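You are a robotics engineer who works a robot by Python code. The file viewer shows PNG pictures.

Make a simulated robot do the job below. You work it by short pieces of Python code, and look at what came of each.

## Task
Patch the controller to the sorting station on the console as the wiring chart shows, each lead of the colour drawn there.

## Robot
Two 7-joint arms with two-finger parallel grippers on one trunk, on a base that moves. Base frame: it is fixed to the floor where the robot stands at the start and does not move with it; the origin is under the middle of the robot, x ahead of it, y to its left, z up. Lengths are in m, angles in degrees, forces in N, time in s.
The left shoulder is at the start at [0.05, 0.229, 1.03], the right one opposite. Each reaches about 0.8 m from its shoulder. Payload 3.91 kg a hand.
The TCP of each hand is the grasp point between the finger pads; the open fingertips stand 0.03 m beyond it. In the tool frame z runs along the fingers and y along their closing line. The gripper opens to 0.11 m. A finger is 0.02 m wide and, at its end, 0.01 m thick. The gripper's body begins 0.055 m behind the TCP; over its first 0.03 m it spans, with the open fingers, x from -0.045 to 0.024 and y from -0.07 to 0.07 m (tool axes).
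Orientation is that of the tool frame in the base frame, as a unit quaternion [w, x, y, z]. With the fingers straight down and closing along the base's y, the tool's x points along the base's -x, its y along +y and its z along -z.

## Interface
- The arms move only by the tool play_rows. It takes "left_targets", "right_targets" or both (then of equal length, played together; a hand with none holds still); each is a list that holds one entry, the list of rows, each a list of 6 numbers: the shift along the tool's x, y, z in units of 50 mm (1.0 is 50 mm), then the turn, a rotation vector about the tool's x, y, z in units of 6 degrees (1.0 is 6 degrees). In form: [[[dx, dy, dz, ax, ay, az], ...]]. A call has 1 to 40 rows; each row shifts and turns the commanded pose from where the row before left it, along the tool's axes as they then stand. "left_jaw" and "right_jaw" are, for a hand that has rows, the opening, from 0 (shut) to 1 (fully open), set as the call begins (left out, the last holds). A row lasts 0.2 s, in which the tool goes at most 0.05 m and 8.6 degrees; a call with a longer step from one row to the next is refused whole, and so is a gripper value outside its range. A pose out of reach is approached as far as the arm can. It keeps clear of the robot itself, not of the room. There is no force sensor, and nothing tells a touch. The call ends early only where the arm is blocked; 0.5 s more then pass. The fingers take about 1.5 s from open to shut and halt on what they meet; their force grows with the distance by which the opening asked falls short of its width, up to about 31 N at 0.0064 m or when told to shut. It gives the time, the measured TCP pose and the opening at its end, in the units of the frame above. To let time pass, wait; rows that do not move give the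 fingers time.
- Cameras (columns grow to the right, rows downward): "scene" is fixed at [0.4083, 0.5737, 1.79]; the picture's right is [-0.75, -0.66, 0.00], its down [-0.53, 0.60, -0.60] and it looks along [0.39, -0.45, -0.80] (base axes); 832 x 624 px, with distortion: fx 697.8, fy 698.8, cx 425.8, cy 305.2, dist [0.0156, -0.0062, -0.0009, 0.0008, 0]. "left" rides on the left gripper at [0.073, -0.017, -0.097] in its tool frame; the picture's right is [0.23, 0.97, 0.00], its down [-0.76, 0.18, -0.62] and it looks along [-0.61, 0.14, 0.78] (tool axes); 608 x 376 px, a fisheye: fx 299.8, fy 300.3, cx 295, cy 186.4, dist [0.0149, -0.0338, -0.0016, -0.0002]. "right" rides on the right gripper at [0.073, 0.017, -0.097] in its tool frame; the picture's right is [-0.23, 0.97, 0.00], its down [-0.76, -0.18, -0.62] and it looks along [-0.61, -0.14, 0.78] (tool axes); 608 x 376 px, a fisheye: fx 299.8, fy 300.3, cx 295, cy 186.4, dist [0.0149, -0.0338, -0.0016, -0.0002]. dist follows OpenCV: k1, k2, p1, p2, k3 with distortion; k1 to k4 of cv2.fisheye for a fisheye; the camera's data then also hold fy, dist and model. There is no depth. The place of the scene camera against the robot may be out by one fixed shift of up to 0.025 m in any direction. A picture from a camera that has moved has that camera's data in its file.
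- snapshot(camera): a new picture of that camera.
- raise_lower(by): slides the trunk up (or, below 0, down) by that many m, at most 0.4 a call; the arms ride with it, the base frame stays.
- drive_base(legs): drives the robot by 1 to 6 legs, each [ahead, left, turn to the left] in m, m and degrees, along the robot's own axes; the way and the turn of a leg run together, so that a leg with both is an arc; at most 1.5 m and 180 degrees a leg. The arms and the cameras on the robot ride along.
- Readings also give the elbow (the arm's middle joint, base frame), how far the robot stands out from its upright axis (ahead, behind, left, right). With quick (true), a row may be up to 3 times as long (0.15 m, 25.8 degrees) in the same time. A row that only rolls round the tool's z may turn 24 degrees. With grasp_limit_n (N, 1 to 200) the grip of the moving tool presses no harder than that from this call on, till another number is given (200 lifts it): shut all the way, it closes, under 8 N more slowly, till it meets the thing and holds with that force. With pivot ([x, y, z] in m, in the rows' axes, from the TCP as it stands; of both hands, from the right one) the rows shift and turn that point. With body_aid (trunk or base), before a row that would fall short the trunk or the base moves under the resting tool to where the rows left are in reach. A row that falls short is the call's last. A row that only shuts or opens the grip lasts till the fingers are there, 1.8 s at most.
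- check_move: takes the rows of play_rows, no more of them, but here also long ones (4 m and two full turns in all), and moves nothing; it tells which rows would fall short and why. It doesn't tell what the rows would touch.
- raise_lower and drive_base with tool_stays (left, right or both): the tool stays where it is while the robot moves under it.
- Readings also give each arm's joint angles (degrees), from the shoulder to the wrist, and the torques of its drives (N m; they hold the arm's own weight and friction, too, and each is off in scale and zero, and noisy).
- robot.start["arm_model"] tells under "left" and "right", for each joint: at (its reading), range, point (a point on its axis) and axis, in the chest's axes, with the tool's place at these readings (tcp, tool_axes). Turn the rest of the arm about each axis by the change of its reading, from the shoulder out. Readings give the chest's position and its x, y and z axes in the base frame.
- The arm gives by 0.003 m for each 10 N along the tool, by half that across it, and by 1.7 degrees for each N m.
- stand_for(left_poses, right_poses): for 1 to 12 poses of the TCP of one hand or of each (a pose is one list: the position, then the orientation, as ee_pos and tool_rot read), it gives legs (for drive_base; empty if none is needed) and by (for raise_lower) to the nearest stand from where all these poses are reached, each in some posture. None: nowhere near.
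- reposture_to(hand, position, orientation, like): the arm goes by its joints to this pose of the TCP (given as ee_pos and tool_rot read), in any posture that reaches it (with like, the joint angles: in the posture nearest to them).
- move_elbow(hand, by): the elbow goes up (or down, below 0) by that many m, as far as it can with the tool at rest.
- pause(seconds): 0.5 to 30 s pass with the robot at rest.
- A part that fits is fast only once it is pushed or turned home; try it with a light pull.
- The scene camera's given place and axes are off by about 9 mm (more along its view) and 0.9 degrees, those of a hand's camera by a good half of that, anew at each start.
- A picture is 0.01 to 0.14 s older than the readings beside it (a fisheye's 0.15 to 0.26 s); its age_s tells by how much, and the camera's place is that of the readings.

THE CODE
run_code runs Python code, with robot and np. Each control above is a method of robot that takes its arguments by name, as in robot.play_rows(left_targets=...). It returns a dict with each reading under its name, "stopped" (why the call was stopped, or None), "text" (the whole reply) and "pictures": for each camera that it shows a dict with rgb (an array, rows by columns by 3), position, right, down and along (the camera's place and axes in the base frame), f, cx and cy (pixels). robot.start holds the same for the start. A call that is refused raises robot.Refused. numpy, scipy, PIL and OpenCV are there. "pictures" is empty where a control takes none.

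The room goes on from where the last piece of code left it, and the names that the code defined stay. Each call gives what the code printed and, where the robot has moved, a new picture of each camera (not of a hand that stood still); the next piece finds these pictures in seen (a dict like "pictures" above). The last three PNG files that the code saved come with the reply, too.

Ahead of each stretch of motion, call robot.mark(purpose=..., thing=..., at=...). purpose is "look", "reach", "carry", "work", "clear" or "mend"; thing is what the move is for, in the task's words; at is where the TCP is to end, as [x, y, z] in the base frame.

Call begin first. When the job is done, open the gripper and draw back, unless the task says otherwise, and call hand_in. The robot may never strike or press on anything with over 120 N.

Request:
begin()

```text
The code runs in /workdir/runs/start0.
clock: 0.0
left_ee_pos: [0.3521, -0.014, 1.1004]
left_tool_rot: [-0.001, 0.001, 1.0, -0.001]
left_width: 0.1103
left_joint angles: [112.4, 7.9, -66.9, 87.9, -66.5, 115.2, -90.1]
left_joint torques: [9.76, 0.89, 4.28, -2.38, -0.07, 0.08, -0.04]
left_elbow: [0.3323, 0.2524, 1.1557]
right_ee_pos: [0.3465, -0.3327, 1.0565]
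right_tool_rot: [0.0, -0.001, 1.0, 0.0]
right_width: 0.11
right_joint angles: [-7.6, 123.0, 30.5, 110.3, -52.0, 95.9, -146.5]
right_joint torques: [6.3, 6.42, 5.34, -4.08, -0.05, 0.02, 0.0]
right_elbow: [0.0898, -0.4848, 1.2023]
trunk travel left (down, up): [-0.25, 0.253]
robot x, y, heading: [0.0003, -0.0002, -0.2]
stands out: [0.406, 0.295, 0.317, 0.558]
chest position: [-0.0, 0.0006, 1.0303]
chest axes: [[1.0, 0.0, 0.0], [0.0, 1.0, 0.0], [0.0, 0.0, 1.0]]
at 0 s; pictures: scene, right, left
```

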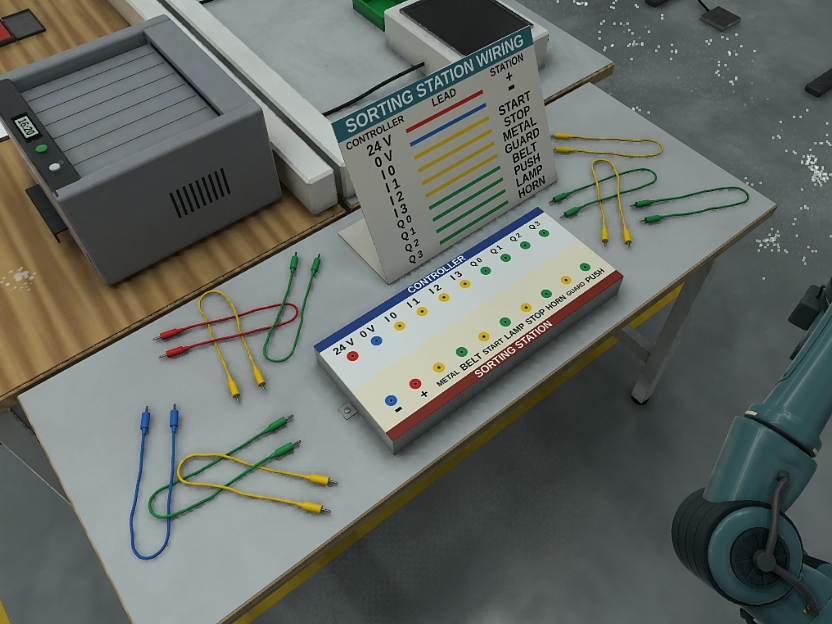

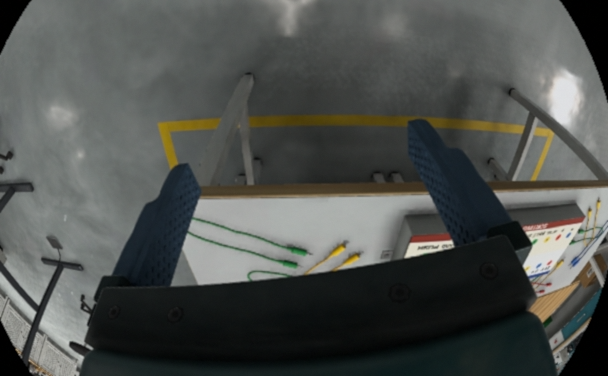

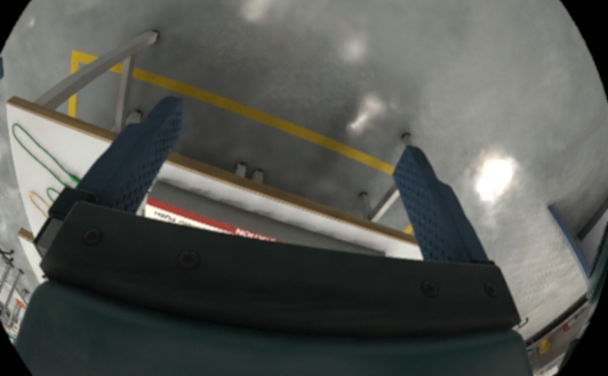

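```python
import cv2, json
from PIL import Image
print(robot.start.keys())
for k,v in robot.start.items():
    if k not in('pictures','text'): print(k, v)
P=robot.start['pictures']
for c in P:
    print(c,{k:v for k,v in P[c].items() if k!='rgb'})
im=P['scene']['rgb']
def crop(im,x0,y0,x1,y1,s,name):
    c=im[y0:y1,x0:x1]
    c=cv2.resize(c,None,fx=s,fy=s,interpolation=cv2.INTER_CUBIC)
    Image.fromarray(c).save(name)
crop(im,310,10,590,300,4,'a.png')
crop(im,300,190,640,470,4,'b.png')
crop(im,110,230,370,580,3,'c.png')
```

```text
dict_keys(['stopped', 'text', 'clock', 'left_ee_pos', 'left_tool_rot', 'left_width', 'left_joint angles', 'left_joint torques', 'left_elbow', 'right_ee_pos', 'right_tool_rot', 'right_width', 'right_joint angles', 'right_joint torques', 'right_elbow', 'trunk travel left (down, up)', 'robot x, y, heading', 'stands out', 'chest position', 'chest axes', 'pictures', 'arm_model'])
stopped None
clock 0.0
left_ee_pos [0.3521, -0.014, 1.1004]
left_tool_rot [-0.001, 0.001, 1.0, -0.001]
left_width 0.1103
left_joint angles [112.4, 7.9, -66.9, 87.9, -66.5, 115.2, -90.1]
left_joint torques [9.76, 0.89, 4.28, -2.38, -0.07, 0.08, -0.04]
left_elbow [0.3323, 0.2524, 1.1557]
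right_ee_pos [0.3465, -0.3327, 1.0565]
right_tool_rot [0.0, -0.001, 1.0, 0.0]
right_width 0.11
right_joint angles [-7.6, 123.0, 30.5, 110.3, -52.0, 95.9, -146.5]
right_joint torques [6.3, 6.42, 5.34, -4.08, -0.05, 0.02, 0.0]
right_elbow [0.0898, -0.4848, 1.2023]
trunk travel left (down, up) [-0.25, 0.253]
robot x, y, heading [0.0003, -0.0002, -0.2]
stands out [0.406, 0.295, 0.317, 0.558]
chest position [-0.0, 0.0006, 1.0303]
chest axes [[1.0, 0.0, 0.0], [0.0, 1.0, 0.0], [0.0, 0.0, 1.0]]
arm_model {'left': {'at': [112.39, 7.9, -66.85, 87.86, -66.48, 115.16, -90.1], 'range': [[-66.0, 170.0], [-23.0, 147.0], [-147.0, 147.0], [2.0, 144.0], [-164.0, 164.0], [-115.0, 115.0], [-172.0, 172.0]], 'point': [[0.05, 0.1646, 0.0], [0.05, 0.229, 0.0], [0.1352, 0.2418, 0.0351], [0.3332, 0.2534, 0.1252], [0.3517, 0.17, 0.1733], [0.352, -0.0146, 0.2601], [0.352, -0.0147, 0.2051]], 'axis': [[0.0, -1.0, 0.0], [-0.381, 0.0, 0.9246], [-0.9158, -0.1375, -0.3773], [0.4003, -0.3894, -0.8296], [-0.0014, 0.905, -0.4254], [1.0, 0.0018, 0.0005], [-0.0005, 0.0003, 1.0]], 'slides': [False, False, False, False, False, False, False], 'tcp': [0.3521, -0.0147, 0.0701], 'tool_axes': [[-1.0, -0.0001, -0.0005], [-0.0001, 1.0, -0.0003], [0.0005, -0.0003, -1.0]]}, 'right': {'at': [-7.58, 122.96, 30.51, 110.27, -51.95, 95.9, -146.46], 'range': [[-66.0, 170.0], [-23.0, 147.0], [-147.0, 147.0], [2.0, 144.0], [-164.0, 164.0], [-115.0, 115.0], [-172.0, 172.0]], 'point': [[0.05, -0.1646, 0.0], [0.05, -0.229, 0.0], [0.0567, -0.307, 0.0502], [0.0905, -0.4836, 0.1734], [0.1777, -0.4446, 0.1955], [0.3468, -0.3324, 0.2164], [0.3468, -0.3324, 0.1614]], 'axis': [[0.0, -1.0, 0.0], [-0.9913, 0.0, 0.132], [0.0718, -0.839, 0.5393], [-0.4079, 0.4688, 0.7835], [0.8289, 0.5499, 0.1026], [-0.5528, 0.8333, 0.0003], [-0.0003, 0.0001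, -1.0]], 'slides': [False, False, False, False, False, False, False], 'tcp': [0.3467, -0.3324, 0.0264], 'tool_axes': [[-1.0, -0.0004, 0.0003], [-0.0004, 1.0, 0.0001], [-0.0003, 0.0001, -1.0]]}}
scene {'position': array([0.4083, 0.5737, 1.79  ]), 'right': array([-0.7508, -0.6605,  0.    ]), 'down': array([-0.5309,  0.6034, -0.5951]), 'along': array([ 0.3931, -0.4468, -0.8037]), 'f': 697.8, 'cx': 425.8, 'cy': 305.2, 'fy': 698.8, 'dist': array([ 0.0156, -0.0062, -0.0009,  0.0008,  0.    ]), 'model': 'radial', 'age_s': 0.095}
right {'position': array([ 0.2734, -0.3157,  1.154 ]), 'right': array([ 2.271e-01,  9.738e-01, -8.000e-04]), 'down': array([ 0.7619, -0.1772,  0.6229]), 'along': array([ 0.6066, -0.1421, -0.7823]), 'f': 299.8, 'cx': 295.0, 'cy': 186.4, 'fy': 300.3, 'dist': array([ 0.0149, -0.0338, -0.0016, -0.0002]), 'model': 'fisheye', 'age_s': 0.218}
left {'position': array([ 0.2778, -0.0314,  1.1965]), 'right': array([-0.2275,  0.9738, -0.0014]), 'down': array([0.7599, 0.1785, 0.625 ]), 'along': array([ 0.6089,  0.1412, -0.7807]), 'f': 299.8, 'cx': 295.0, 'cy': 186.4, 'fy': 300.3, 'dist': array([ 0.0149, -0.0338, -0.0016, -0.0002]), 'model': 'fisheye', 'age_s': 0.177}
at 0 s; pictures: a.png, b.png, c.png
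```

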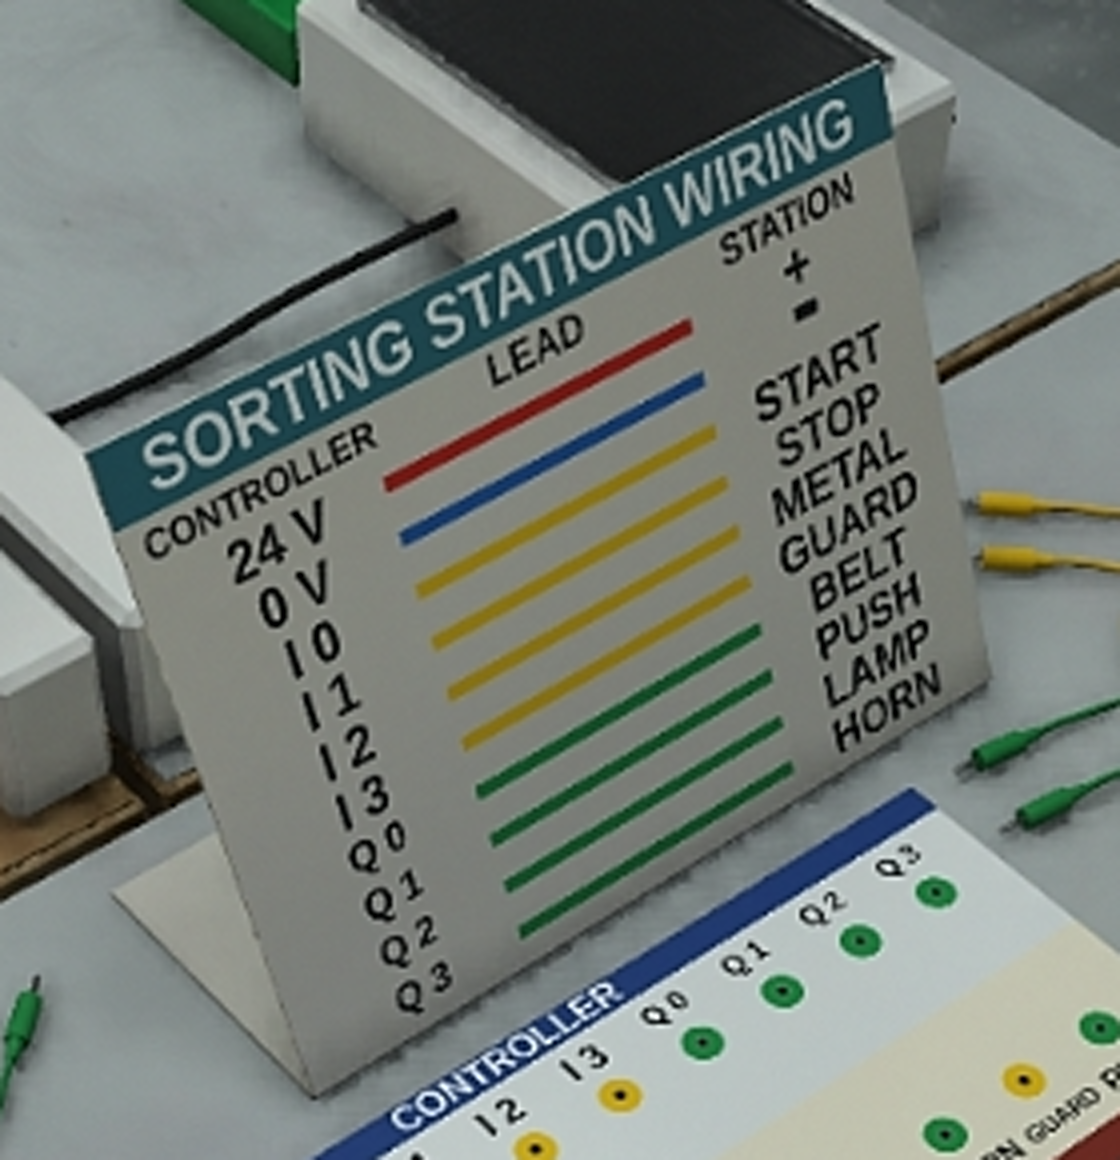

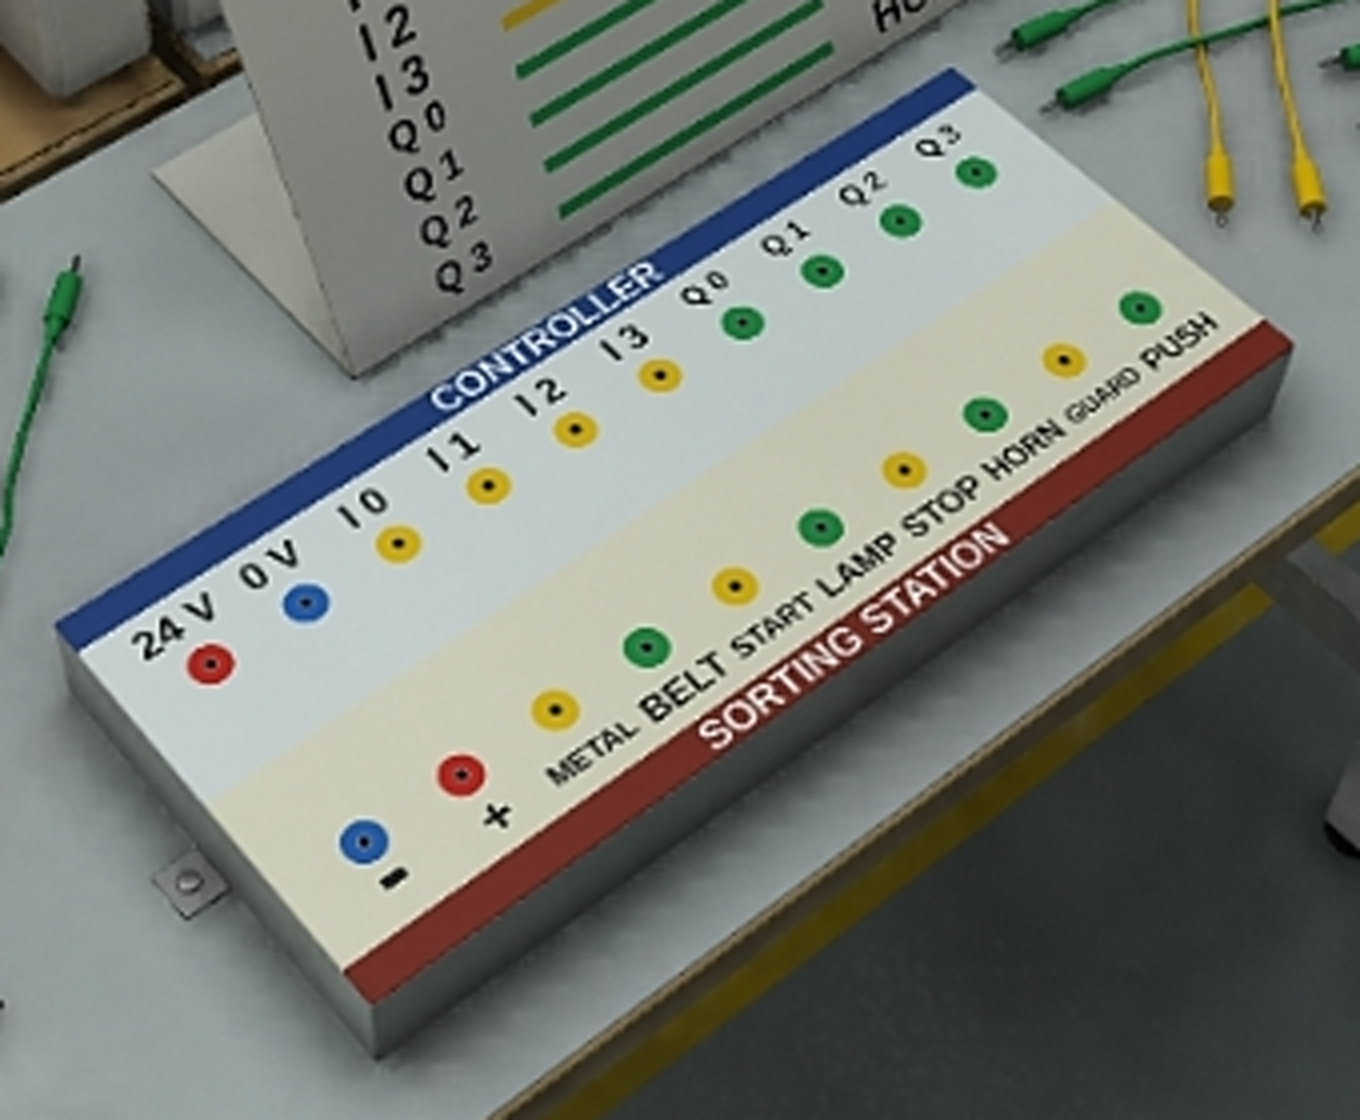

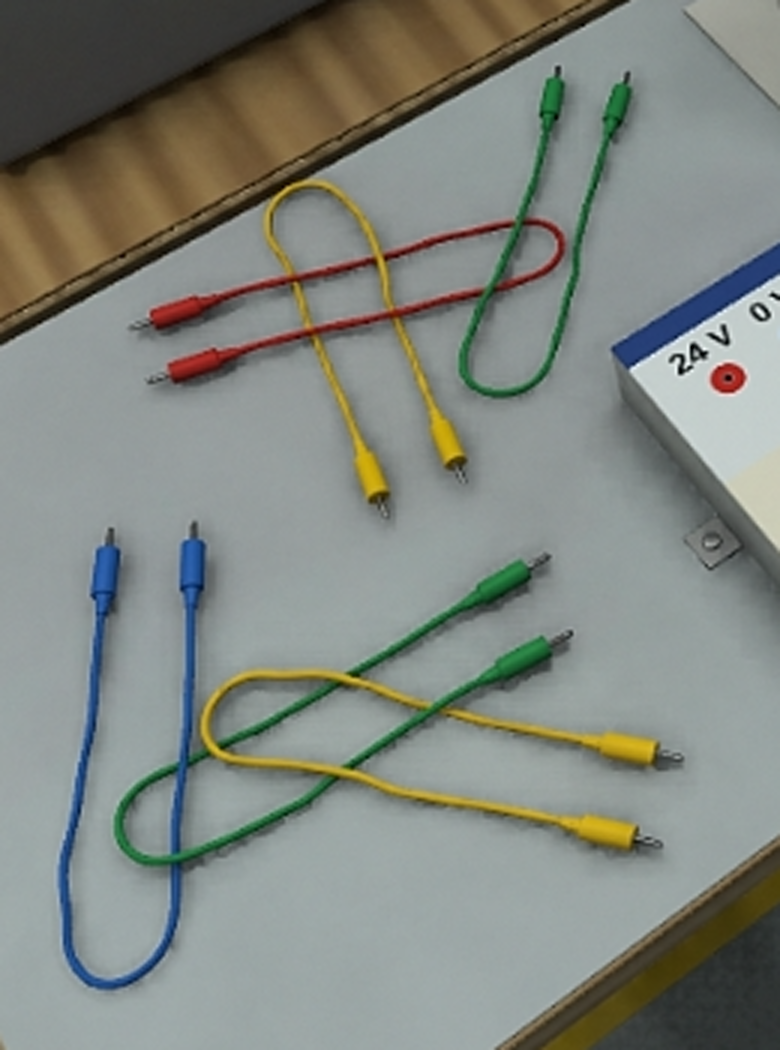

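```python
crop(im,530,110,790,270,5,'a.png')
crop(P['right']['rgb'],150,150,608,330,3,'b.png')
crop(P['left']['rgb'],0,60,460,280,3,'c.png')
print(robot.start['text'])
```

```text
clock: 0.0
left_ee_pos: [0.3521, -0.014, 1.1004]
left_tool_rot: [-0.001, 0.001, 1.0, -0.001]
left_width: 0.1103
left_joint angles: [112.4, 7.9, -66.9, 87.9, -66.5, 115.2, -90.1]
left_joint torques: [9.76, 0.89, 4.28, -2.38, -0.07, 0.08, -0.04]
left_elbow: [0.3323, 0.2524, 1.1557]
right_ee_pos: [0.3465, -0.3327, 1.0565]
right_tool_rot: [0.0, -0.001, 1.0, 0.0]
right_width: 0.11
right_joint angles: [-7.6, 123.0, 30.5, 110.3, -52.0, 95.9, -146.5]
right_joint torques: [6.3, 6.42, 5.34, -4.08, -0.05, 0.02, 0.0]
right_elbow: [0.0898, -0.4848, 1.2023]
trunk travel left (down, up): [-0.25, 0.253]
robot x, y, heading: [0.0003, -0.0002, -0.2]
stands out: [0.406, 0.295, 0.317, 0.558]
chest position: [-0.0, 0.0006, 1.0303]
chest axes: [[1.0, 0.0, 0.0], [0.0, 1.0, 0.0], [0.0, 0.0, 1.0]]
at 0 s; pictures: a.png, b.png, c.png
```

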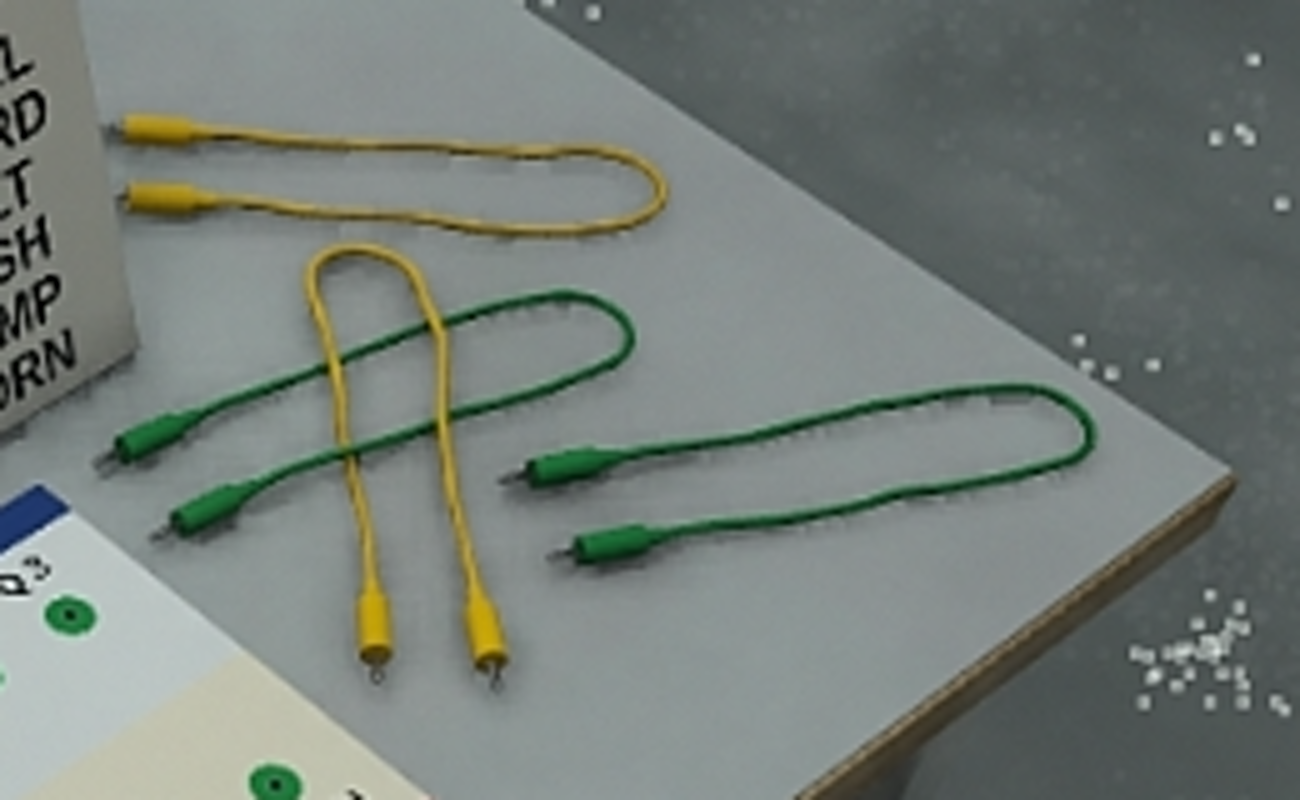

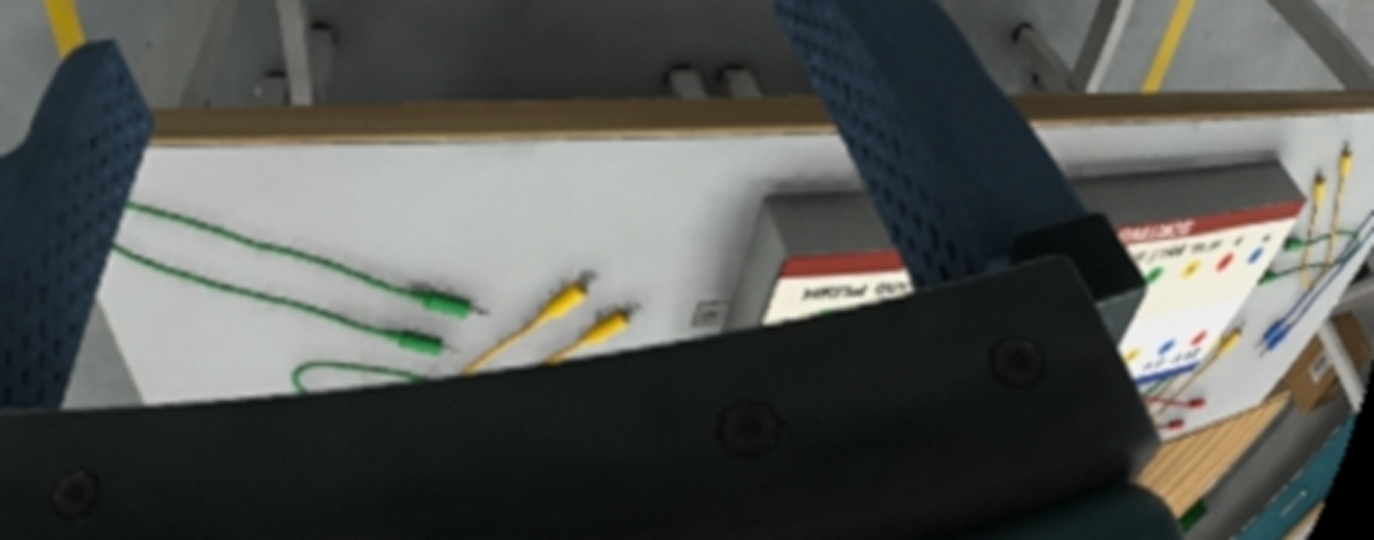

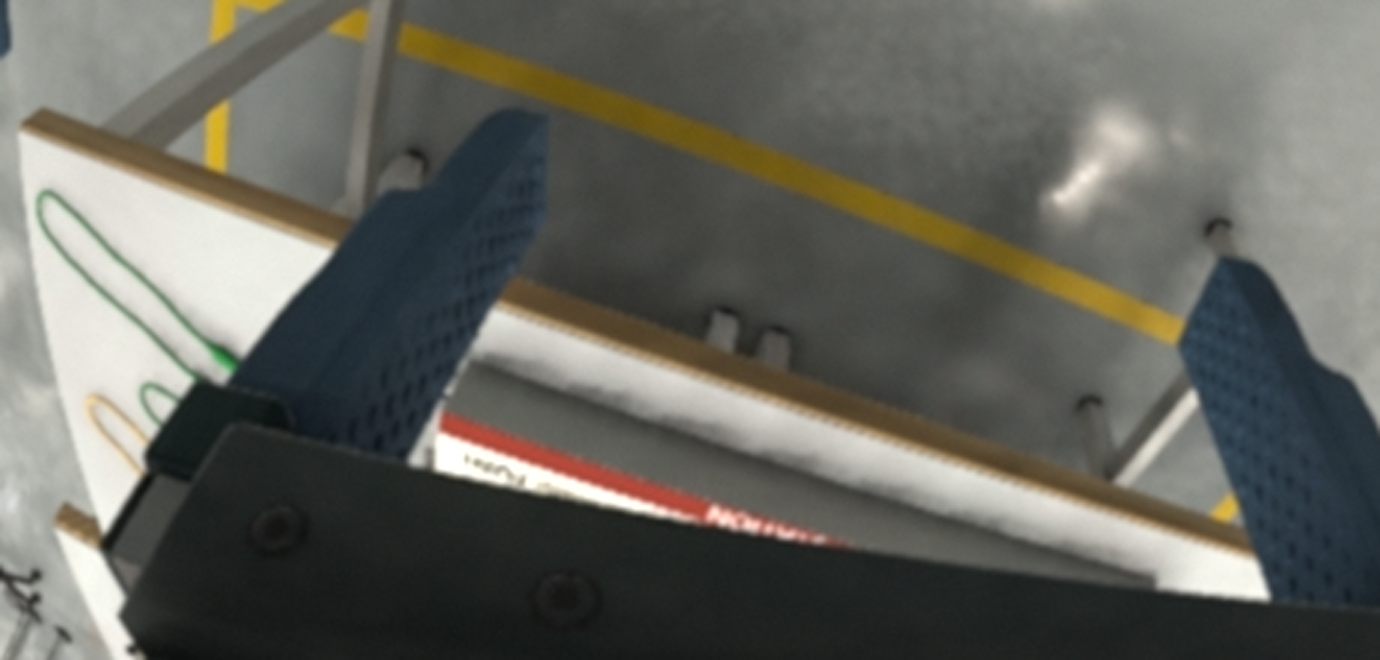

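```python
lib = r'''
import numpy as np, cv2
from PIL import Image
from scipy.spatial.transform import Rotation as Rot
def camR(c): return np.stack([c['right'],c['down'],c['along']],1)
def K(c): return np.array([[c['f'],0,c['cx']],[0,c['fy'],c['cy']],[0,0,1.]])
def rays(c,uv):
    uv=np.asarray(uv,float).reshape(-1,1,2)
    if c['model']=='fisheye':
        xd=(uv[:,0,0]-c['cx'])/c['f']; yd=(uv[:,0,1]-c['cy'])/c['fy']
        td=np.hypot(xd,yd); k=c['dist']; t=td.copy()
        for i in range(20):
            f=t*(1+k[0]*t**2+k[1]*t**4+k[2]*t**6+k[3]*t**8)-td
            df=1+3*k[0]*t**2+5*k[1]*t**4+7*k[2]*t**6+9*k[3]*t**8
            t=t-f/df
        s=np.sin(t)/np.maximum(td,1e-9)
        d=np.stack([xd*s,yd*s,np.cos(t)],1)
    else:
        p=cv2.undistortPoints(uv,K(c),np.array(c['dist'])).reshape(-1,2)
        d=np.c_[p,np.ones(len(p))]; d/=np.linalg.norm(d,axis=1)[:,None]
    d=d@camR(c).T
    return d/np.linalg.norm(d,axis=1)[:,None]
def proj(c,X):
    X=np.asarray(X,float).reshape(-1,3)
    p=(X-c['position'])@np.linalg.inv(camR(c)).T
    if c['model']=='fisheye':
        r=np.hypot(p[:,0],p[:,1]); t=np.arctan2(r,p[:,2]); k=c['dist']
        td=t*(1+k[0]*t**2+k[1]*t**4+k[2]*t**6+k[3]*t**8)
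        s=td/np.maximum(r,1e-12)
        return np.stack([c['cx']+c['f']*p[:,0]*s,c['cy']+c['fy']*p[:,1]*s],1)
    x=p[:,0]/p[:,2]; y=p[:,1]/p[:,2]; k1,k2,p1,p2,k3=c['dist']; r2=x*x+y*y
    g=1+k1*r2+k2*r2**2+k3*r2**3
    xd=x*g+2*p1*x*y+p2*(r2+2*x*x); yd=y*g+p1*(r2+2*y*y)+2*p2*x*y
    return np.stack([c['cx']+c['f']*xd,c['cy']+c['fy']*yd],1)
def onz(c,uv,z):
    d=rays(c,uv); t=(z-c['position'][2])/d[:,2]
    return c['position']+d*t[:,None]
def tri(obs):
    A=np.zeros((3,3)); b=np.zeros(3); L=[]
    for c,uv in obs:
        d=rays(c,uv)[0]; M=np.eye(3)-np.outer(d,d); A+=M; b+=M@c['position']; L.append((M,c['position']))
    X=np.linalg.solve(A,b)
    return X,[float(np.linalg.norm(M@(X-p))) for M,p in L]
def crop(im,x0,y0,x1,y1,s,name=None):
    c=cv2.resize(np.ascontiguousarray(im[y0:y1,x0:x1]),None,fx=s,fy=s,interpolation=cv2.INTER_CUBIC)
    if name: Image.fromarray(c).save(name)
    return c
def q2R(q): return Rot.from_quat([q[1],q[2],q[3],q[0]]).as_matrix()
def R2q(R):
    q=Rot.from_matrix(R).as_quat(); return [float(q[3]),float(q[0]),float(q[1]),float(q[2])]
def topview(c,z,x0,x1,y0,y1,res,name=None,grid=0.05):
    xs=np.arange(x1,x0,-res); ys=np.arange(y1,y0,-res)
    XX,YY=np.meshgrid(xs,ys,indexing='ij')
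    uv=proj(c,np.stack([XX.ravel(),YY.ravel(),np.full(XX.size,z)],1)).astype(np.float32)
    o=cv2.remap(c['rgb'],uv[:,0].reshape(XX.shape),uv[:,1].reshape(XX.shape),cv2.INTER_CUBIC)
    if grid:
        o2=o.copy()
        for g in np.arange(np.ceil(x0/grid)*grid,x1,grid):
            r=int(round((x1-g)/res)); cv2.line(o2,(0,r),(o.shape[1],r),(255,0,255),1); cv2.putText(o,'%.2f'%g,(2,r-2),0,0.4,(255,0,255),1); cv2.putText(o2,'%.2f'%g,(2,r-2),0,0.4,(255,0,255),1)
        for g in np.arange(np.ceil(y0/grid)*grid,y1,grid):
            r=int(round((y1-g)/res)); cv2.line(o2,(r,0),(r,o.shape[0]),(255,0,255),1); cv2.putText(o,'%.2f'%g,(r+2,12),0,0.4,(255,0,255),1); cv2.putText(o2,'%.2f'%g,(r+2,12),0,0.4,(255,0,255),1)
        o=cv2.addWeighted(o,0.75,o2,0.25,0)
    if name: Image.fromarray(o).save(name)
    return o
'''
open('lib.py','w').write(lib); exec(lib)
np.set_printoptions(precision=4,suppress=True,linewidth=150)
S0=P['scene'];R0=P['right'];L0=P['left']
def sc(x,y): return (530+(x+.5)/5-.5,110+(y+.5)/5-.5)
def rc(x,y): return (150+(x+.5)/3-.5,150+(y+.5)/3-.5)
def sb(x,y): return (300+(x+.5)/4-.5,190+(y+.5)/4-.5)
def lc(x,y): return ((x+.5)/3-.5,60+(y+.5)/3-.5)
pairs={'g near':[(S0,sc(610,545)),(R0,rc(447,303))],'g far':[(S0,sc(560,468)),(R0,rc(421,343))],
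'y1':[(S0,sc(487,635)),(R0,rc(567,298))],'y2':[(S0,sc(375,625)),(R0,rc(610,324))],
'cornFR':[(S0,sb(1292,343)),(R0,rc(787,256))],'cornFL':[(S0,sb(373,1003)),(R0,rc(1302,202))],
'cornFLb':[(S0,sb(376,1058)),(R0,rc(1277,160))],
'screw':[(S0,sc(1232,472)),(L0,lc(22,130))],
'minus':[(S0,sb(364,841)),(R0,rc(1255,256))],'plus':[(S0,sb(461,775)),(R0,rc(1226,262))],'24':[(S0,sb(211,664)),(R0,rc(1199,340))]}
for k,v in pairs.items(): print(k,*tri(v))
```

```text
g near [ 0.6967 -0.41    0.8059] [0.00492346560320352, 0.004923465603203398]
g far [ 0.7337 -0.4353  0.8046] [0.004204404732273604, 0.004204404732273789]
y1 [ 0.7065 -0.337   0.8085] [0.004751827575689333, 0.004751827575689341]
y2 [ 0.7407 -0.3136  0.8082] [0.00507270865199866, 0.005072708651998514]
cornFR [ 0.6506 -0.2141  0.8529] [0.004765307792768776, 0.004765307792768842]
cornFL [0.747  0.2643 0.847 ] [0.004513685219221531, 0.004513685219221833]
cornFLb [0.7458 0.266  0.8007] [0.0031984432980878535, 0.0031984432980876557]
screw [ 0.5486 -0.6844  0.7348] [0.007040412594712132, 0.007040412594712129]
minus [0.7918 0.2199 0.851 ] [0.002395344106679193, 0.00239534410667917]
plus [0.7819 0.1752 0.8522] [0.0014393587073353907, 0.0014393587073352823]
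24 [0.8919 0.2017 0.8513] [0.002738160395345366, 0.0027381603953454234]
at 0 s; pictures: none, as the robot has not moved
```

```python
o=topview(S0,0.805,0.5,1.3,-0.8,0.75,0.001,'a.png',0.1)
o=topview(S0,0.85,0.6,1.05,-0.3,0.35,0.0005,'b.png',0.05)
```

```text
at 0 s; pictures: a.png, b.png
```

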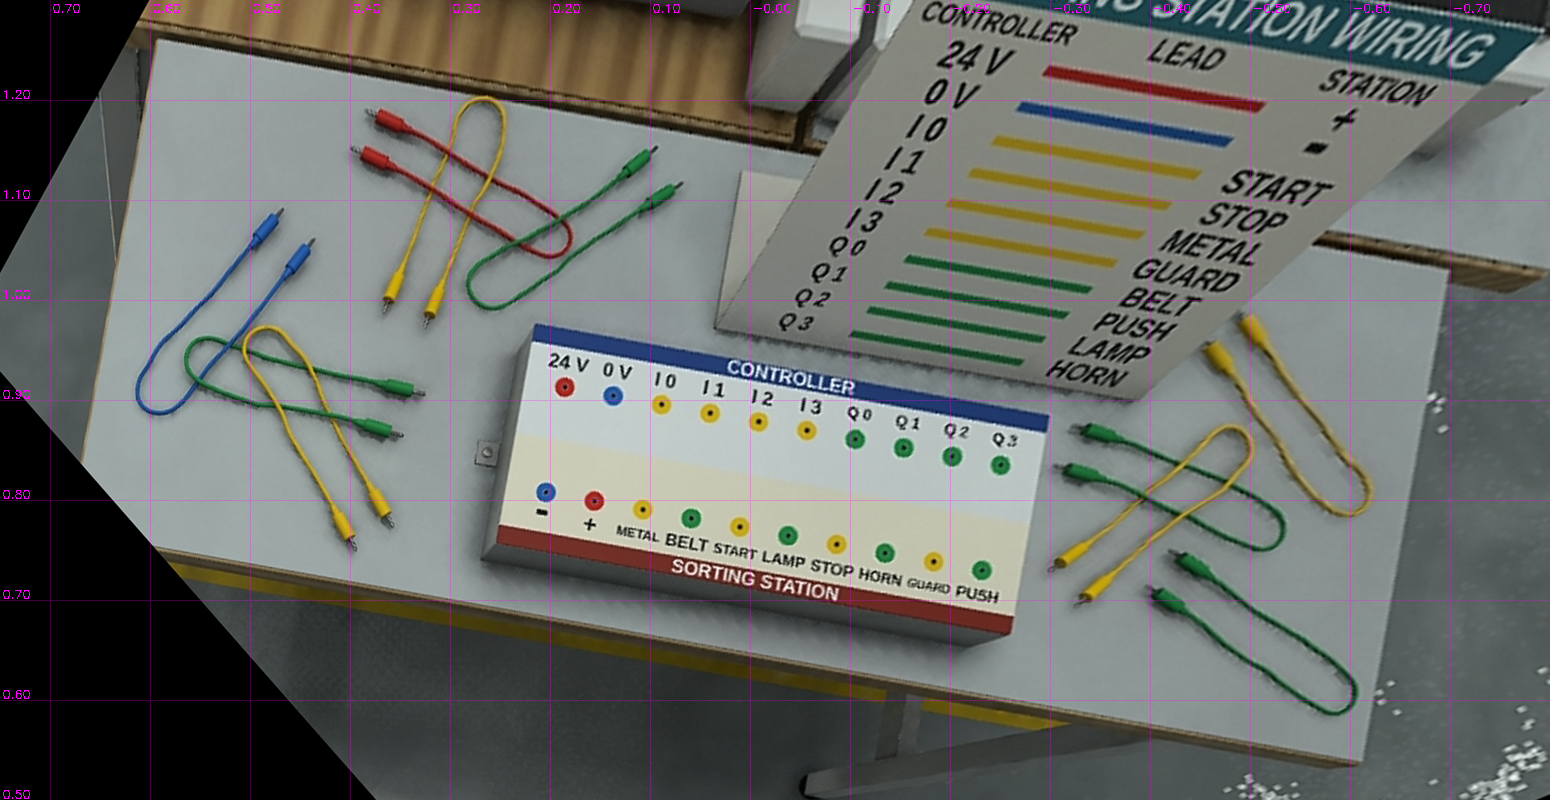

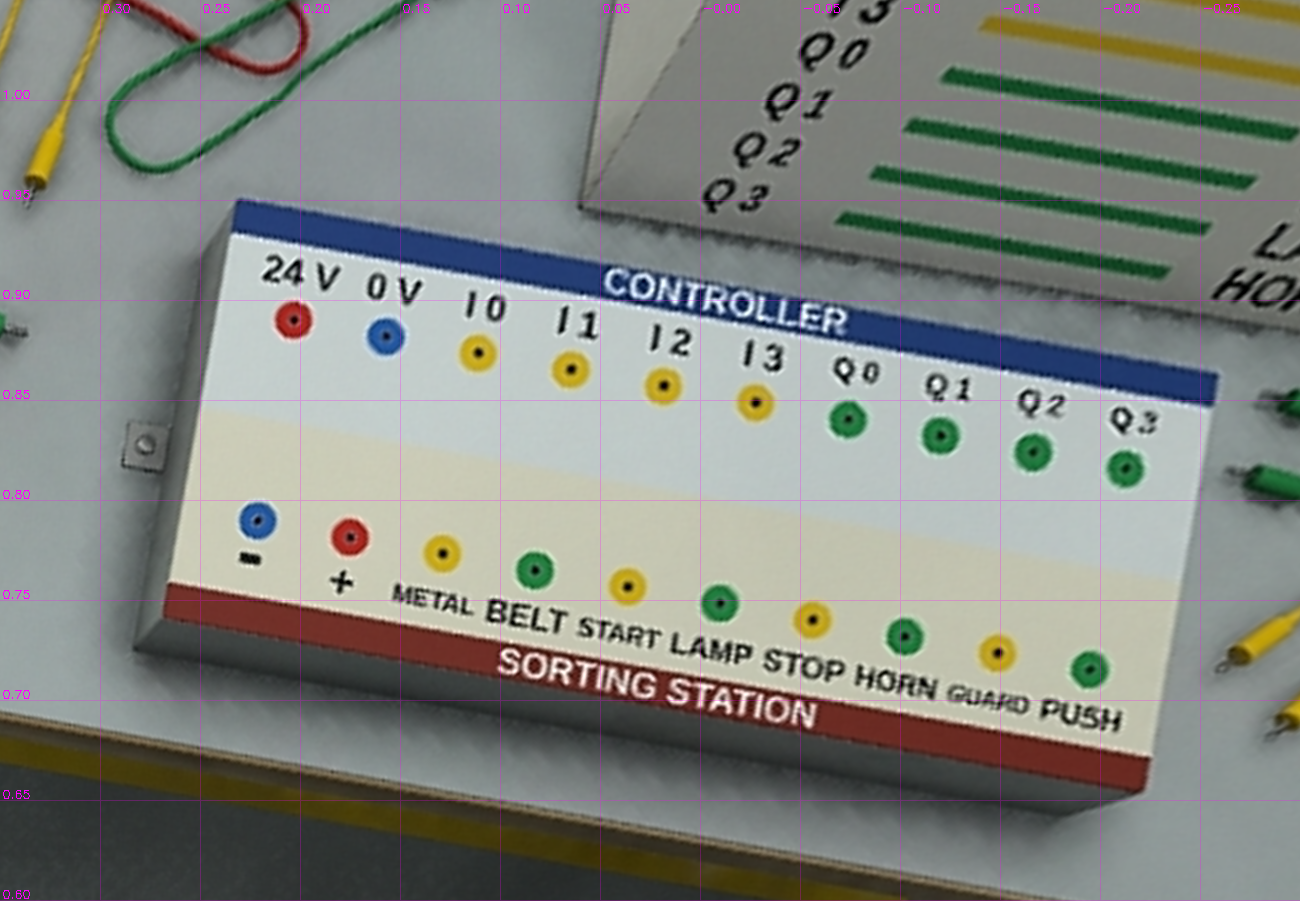

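```python
lib2=r'''
AM=robot.start['arm_model']
def rodr(a,t):
    Kx=np.array([[0,-a[2],a[1]],[a[2],0,-a[0]],[-a[1],a[0],0]]); return np.eye(3)+np.sin(t)*Kx+(1-np.cos(t))*Kx@Kx
MOD={}
for h in('left','right'):
    m=AM[h]; ax=np.array(m['axis'],float); ax/=np.linalg.norm(ax,axis=1)[:,None]
    U_,_,V_=np.linalg.svd(np.array(m['tool_axes'],float).T)
    MOD[h]=dict(at=np.array(m['at']),rng=np.array(m['range']),pt=np.array(m['point']),ax=ax,tcp=np.array(m['tcp']),R=U_@V_)
def fk(h,q,full=False):
    m=MOD[h]; R=np.eye(3); t=np.zeros(3); ps=[];axs=[]
    for i in range(7):
        ps.append(R@m['pt'][i]+t); axs.append(R@m['ax'][i])
        Ri=rodr(m['ax'][i],np.radians(q[i]-m['at'][i])); ti=m['pt'][i]-Ri@m['pt'][i]
        t=R@ti+t; R=R@Ri
    p=R@m['tcp']+t; Rt=R@m['R']
    return (p,Rt,np.array(ps),np.array(axs)) if full else (p,Rt)
def Rz(d): return rodr([0,0,1],np.radians(d))
def toolR(yaw,tilt,cfg='A'):
    # fingers lean by tilt from straight down toward heading yaw; cfg 'up': camera on the upper side, 'dn': camera on the lower side
    d=np.array([np.cos(np.radians(yaw)),np.sin(np.radians(yaw)),0]); t=np.radians(tilt)
    z=d*np.sin(t)+np.array([0,0,-np.cos(t)])
    x=d*np.cos(t)+np.array([0,0,np.sin(t)])
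    if cfg=='dn': x=-x
    return np.stack([x,np.cross(z,x),z],1)
'''
open('lib2.py','w').write(lib2); exec(lib2)
for h in('left','right'):
    p,R,ps,axs=fk(h,np.zeros(7),True); print(h,p,'\n',R,'\n',ps,'\n',axs)
def pose(p,R): return [float(v) for v in p]+R2q(R)
for nm,p,yaw in [('red',(1.18,0.363,0.83),66),('yfar',(1.012,0.357,0.83),162),('gfar',(1.138,0.11,0.83),-53),('mid',(1.15,-0.1,1.0),-10),('mid2',(1.25,-0.1,1.2),-10),('sock',(0.85,0,0.88),-10)]:
    for tilt in (0,45):
        try:
            r=robot.stand_for(left_poses=[pose(p,toolR(yaw,tilt,'up'))])
            print(nm,tilt,r['text'])
        except Exception as e: print(nm,e)
```

```text
left [ 0.0499  0.2291 -0.7999] 
 [[-1.     -0.0001 -0.    ]
 [-0.0001  1.      0.    ]
 [ 0.      0.     -1.    ]] 
 [[ 0.05    0.1646  0.    ]
 [ 0.05    0.229   0.    ]
 [ 0.05    0.229  -0.093 ]
 [ 0.07    0.229  -0.31  ]
 [ 0.05    0.2291 -0.4059]
 [ 0.05    0.2291 -0.6099]
 [ 0.0499  0.2291 -0.6649]] 
 [[ 0.     -1.      0.    ]
 [ 1.      0.      0.0001]
 [-0.     -0.0001  1.    ]
 [-0.     -1.     -0.0001]
 [-0.     -0.      1.    ]
 [ 0.0001 -1.     -0.    ]
 [ 0.     -0.      1.    ]]
right [ 0.05   -0.2291 -0.8001] 
 [[-1.      0.      0.    ]
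 [ 0.      1.     -0.0001]
 [-0.     -0.0001 -1.    ]] 
 [[ 0.05   -0.1646  0.    ]
 [ 0.05   -0.229   0.    ]
 [ 0.05   -0.2291 -0.093 ]
 [ 0.07   -0.229  -0.31  ]
 [ 0.05   -0.2291 -0.406 ]
 [ 0.0501 -0.2291 -0.6101]
 [ 0.05   -0.2291 -0.6651]] 
 [[ 0.     -1.      0.    ]
 [-1.      0.      0.0001]
 [-0.0001 -0.     -1.    ]
 [-0.0001 -1.      0.0001]
 [-0.     -0.0002 -1.    ]
 [-0.0001 -1.      0.0001]
 [ 0.     -0.0001 -1.    ]]
red 0 legs: [[0.45, 0.3, 0.0], [0.0, 0.0, -60.0]]
by: 0.0
red 45 legs: [[0.525, 0.15, 0.0], [0.0, 0.0, -15.0]]
by: 0.0
yfar 0 legs: [[0.45, 0.0, 0.0], [0.0, 0.0, -15.0]]
by: 0.0
yfar 45 legs: [[0.525, 0.15, 0.0], [0.0, 0.0, -15.0]]
by: 0.0
gfar 0 legs: [[0.45, 0.15, 0.0], [0.0, 0.0, -60.0]]
by: -0.1
gfar 45 legs: [[0.525, 0.15, 0.0], [0.0, 0.0, -15.0]]
by: 0.0
mid 0 legs: [[0.45, 0.15, 0.0], [0.0, 0.0, -90.0]]
by: 0.1
mid 45 legs: [[0.45, -0.15, 0.0], [0.0, 0.0, -15.0]]
by: 0.0
mid2 0 legs: None
by: None
mid2 45 legs: [[0.45, 0.15, 0.0], [0.0, 0.0, -90.0]]
by: 0.1
sock 0 legs: [[0.375, 0.0, 0.0]]
by: 0.0
sock 45 legs: [[0.225, 0.0, 0.0]]
by: 0.0
at 0 s; pictures: scene
```

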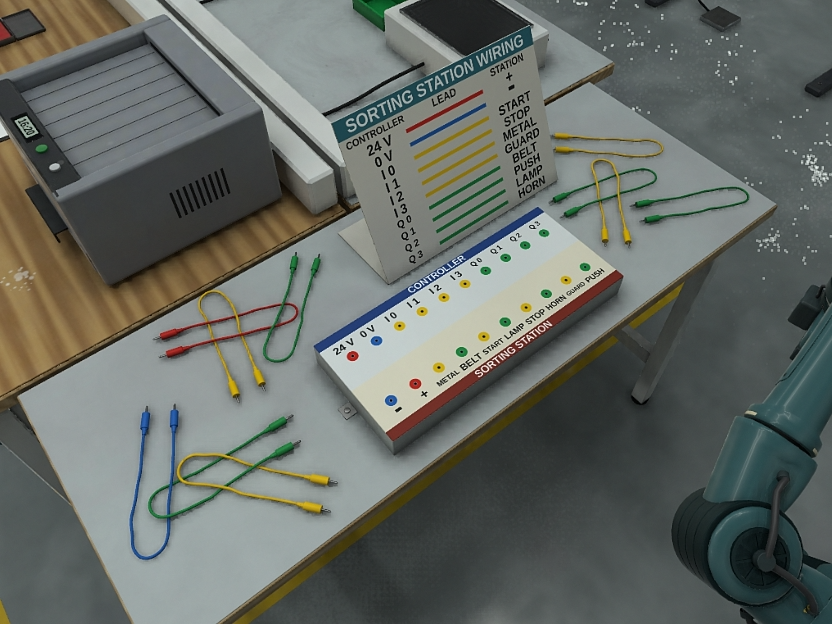

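```python
def tool_view(c,p,R,y,name=None,res=0.0002,xr=(-0.04,0.04),zr=(-0.05,0.05)):
    xs=np.arange(xr[0],xr[1],res); zs=np.arange(zr[0],zr[1],res)
    ZZ,XX=np.meshgrid(zs,xs,indexing='ij')
    Pt=np.stack([XX.ravel(),np.full(XX.size,y),ZZ.ravel()],1)@R.T+p
    uv=proj(c,Pt).astype(np.float32)
    o=cv2.remap(c['rgb'],uv[:,0].reshape(XX.shape),uv[:,1].reshape(XX.shape),cv2.INTER_CUBIC)
    o=np.clip(255*(o/255.)**0.6,0,255).astype(np.uint8)
    o2=o.copy()
    for g in np.arange(xr[0],xr[1],0.01): cv2.line(o2,(int(round((g-xr[0])/res)),0),(int(round((g-xr[0])/res)),o.shape[0]),(255,0,255) if abs(g)>1e-6 else (255,255,0),1)
    for g in np.arange(zr[0],zr[1],0.01): cv2.line(o2,(0,int(round((g-zr[0])/res))),(o.shape[1],int(round((g-zr[0])/res))),(255,0,255) if abs(g)>1e-6 else (255,255,0),1)
    return cv2.addWeighted(o,0.6,o2,0.4,0)
st=robot.start
ims=[]
for h,c in(('left',L0),('right',R0)):
    p=np.array(st[h+'_ee_pos']);R=q2R(st[h+'_tool_rot'])
    for y in(-0.055,0.055): ims.append(tool_view(c,p,R,y))
Image.fromarray(np.hstack(ims)).save('a.png')
from scipy.optimize import least_squares
ZT=0.80
bl,br=onz(S0,[(388.6,284),(557.3,180.5)],ZT)
e=(br-bl);Wd=np.linalg.norm(e);e/=Wd;n=np.array([-e[1],e[0],0])
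def res_(v):
    o=n*v[0]+np.array([0,0,v[1]]); return (proj(S0,[bl+o,br+o])-np.array([(331,123),(530,26)])).ravel()
s=least_squares(res_,[0.05,0.3]);print(bl,br,Wd,n,s.x,s.fun)
print('foot',onz(S0,[(337.5,233)],ZT))
print('table',onz(S0,[(18,397),(776,206),(590,83),(232,612),(130,623)],ZT))
print('machine bottom',onz(S0,[(112,287),(280,196)],0.79), 'top',onz(S0,[(57,203),(262,100)],0.97))
print('legs',onz(S0,[(640,402)],0.0))
crop(S0['rgb'],120,380,350,570,6,'b.png')
crop(S0['rgb'],140,240,340,410,6,'c.png')
```

```text
[0.9744 0.032  0.8   ] [ 0.8999 -0.389   0.8   ] 0.42756392135811233 [ 0.9847 -0.1743  0.    ] [0.1296 0.2785] [ 0.4612  0.0235 -0.3615 -0.1336]
foot [[1.1324 0.0061 0.8   ]]
table [[ 1.2625  0.593   0.8   ]
 [ 0.5364 -0.6115  0.8   ]
 [ 1.0283 -0.7022  0.8   ]
 [ 0.7511  0.5744  0.8   ]
 [ 0.8414  0.6715  0.8   ]]
machine bottom [[1.3518 0.3633 0.79  ]
 [1.2984 0.0067 0.79  ]] top [[ 1.3984  0.3604  0.97  ]
 [ 1.3522 -0.037   0.97  ]]
legs [[ 0.5895 -0.569   0.    ]]
at 0 s; pictures: a.png, b.png, c.png
```

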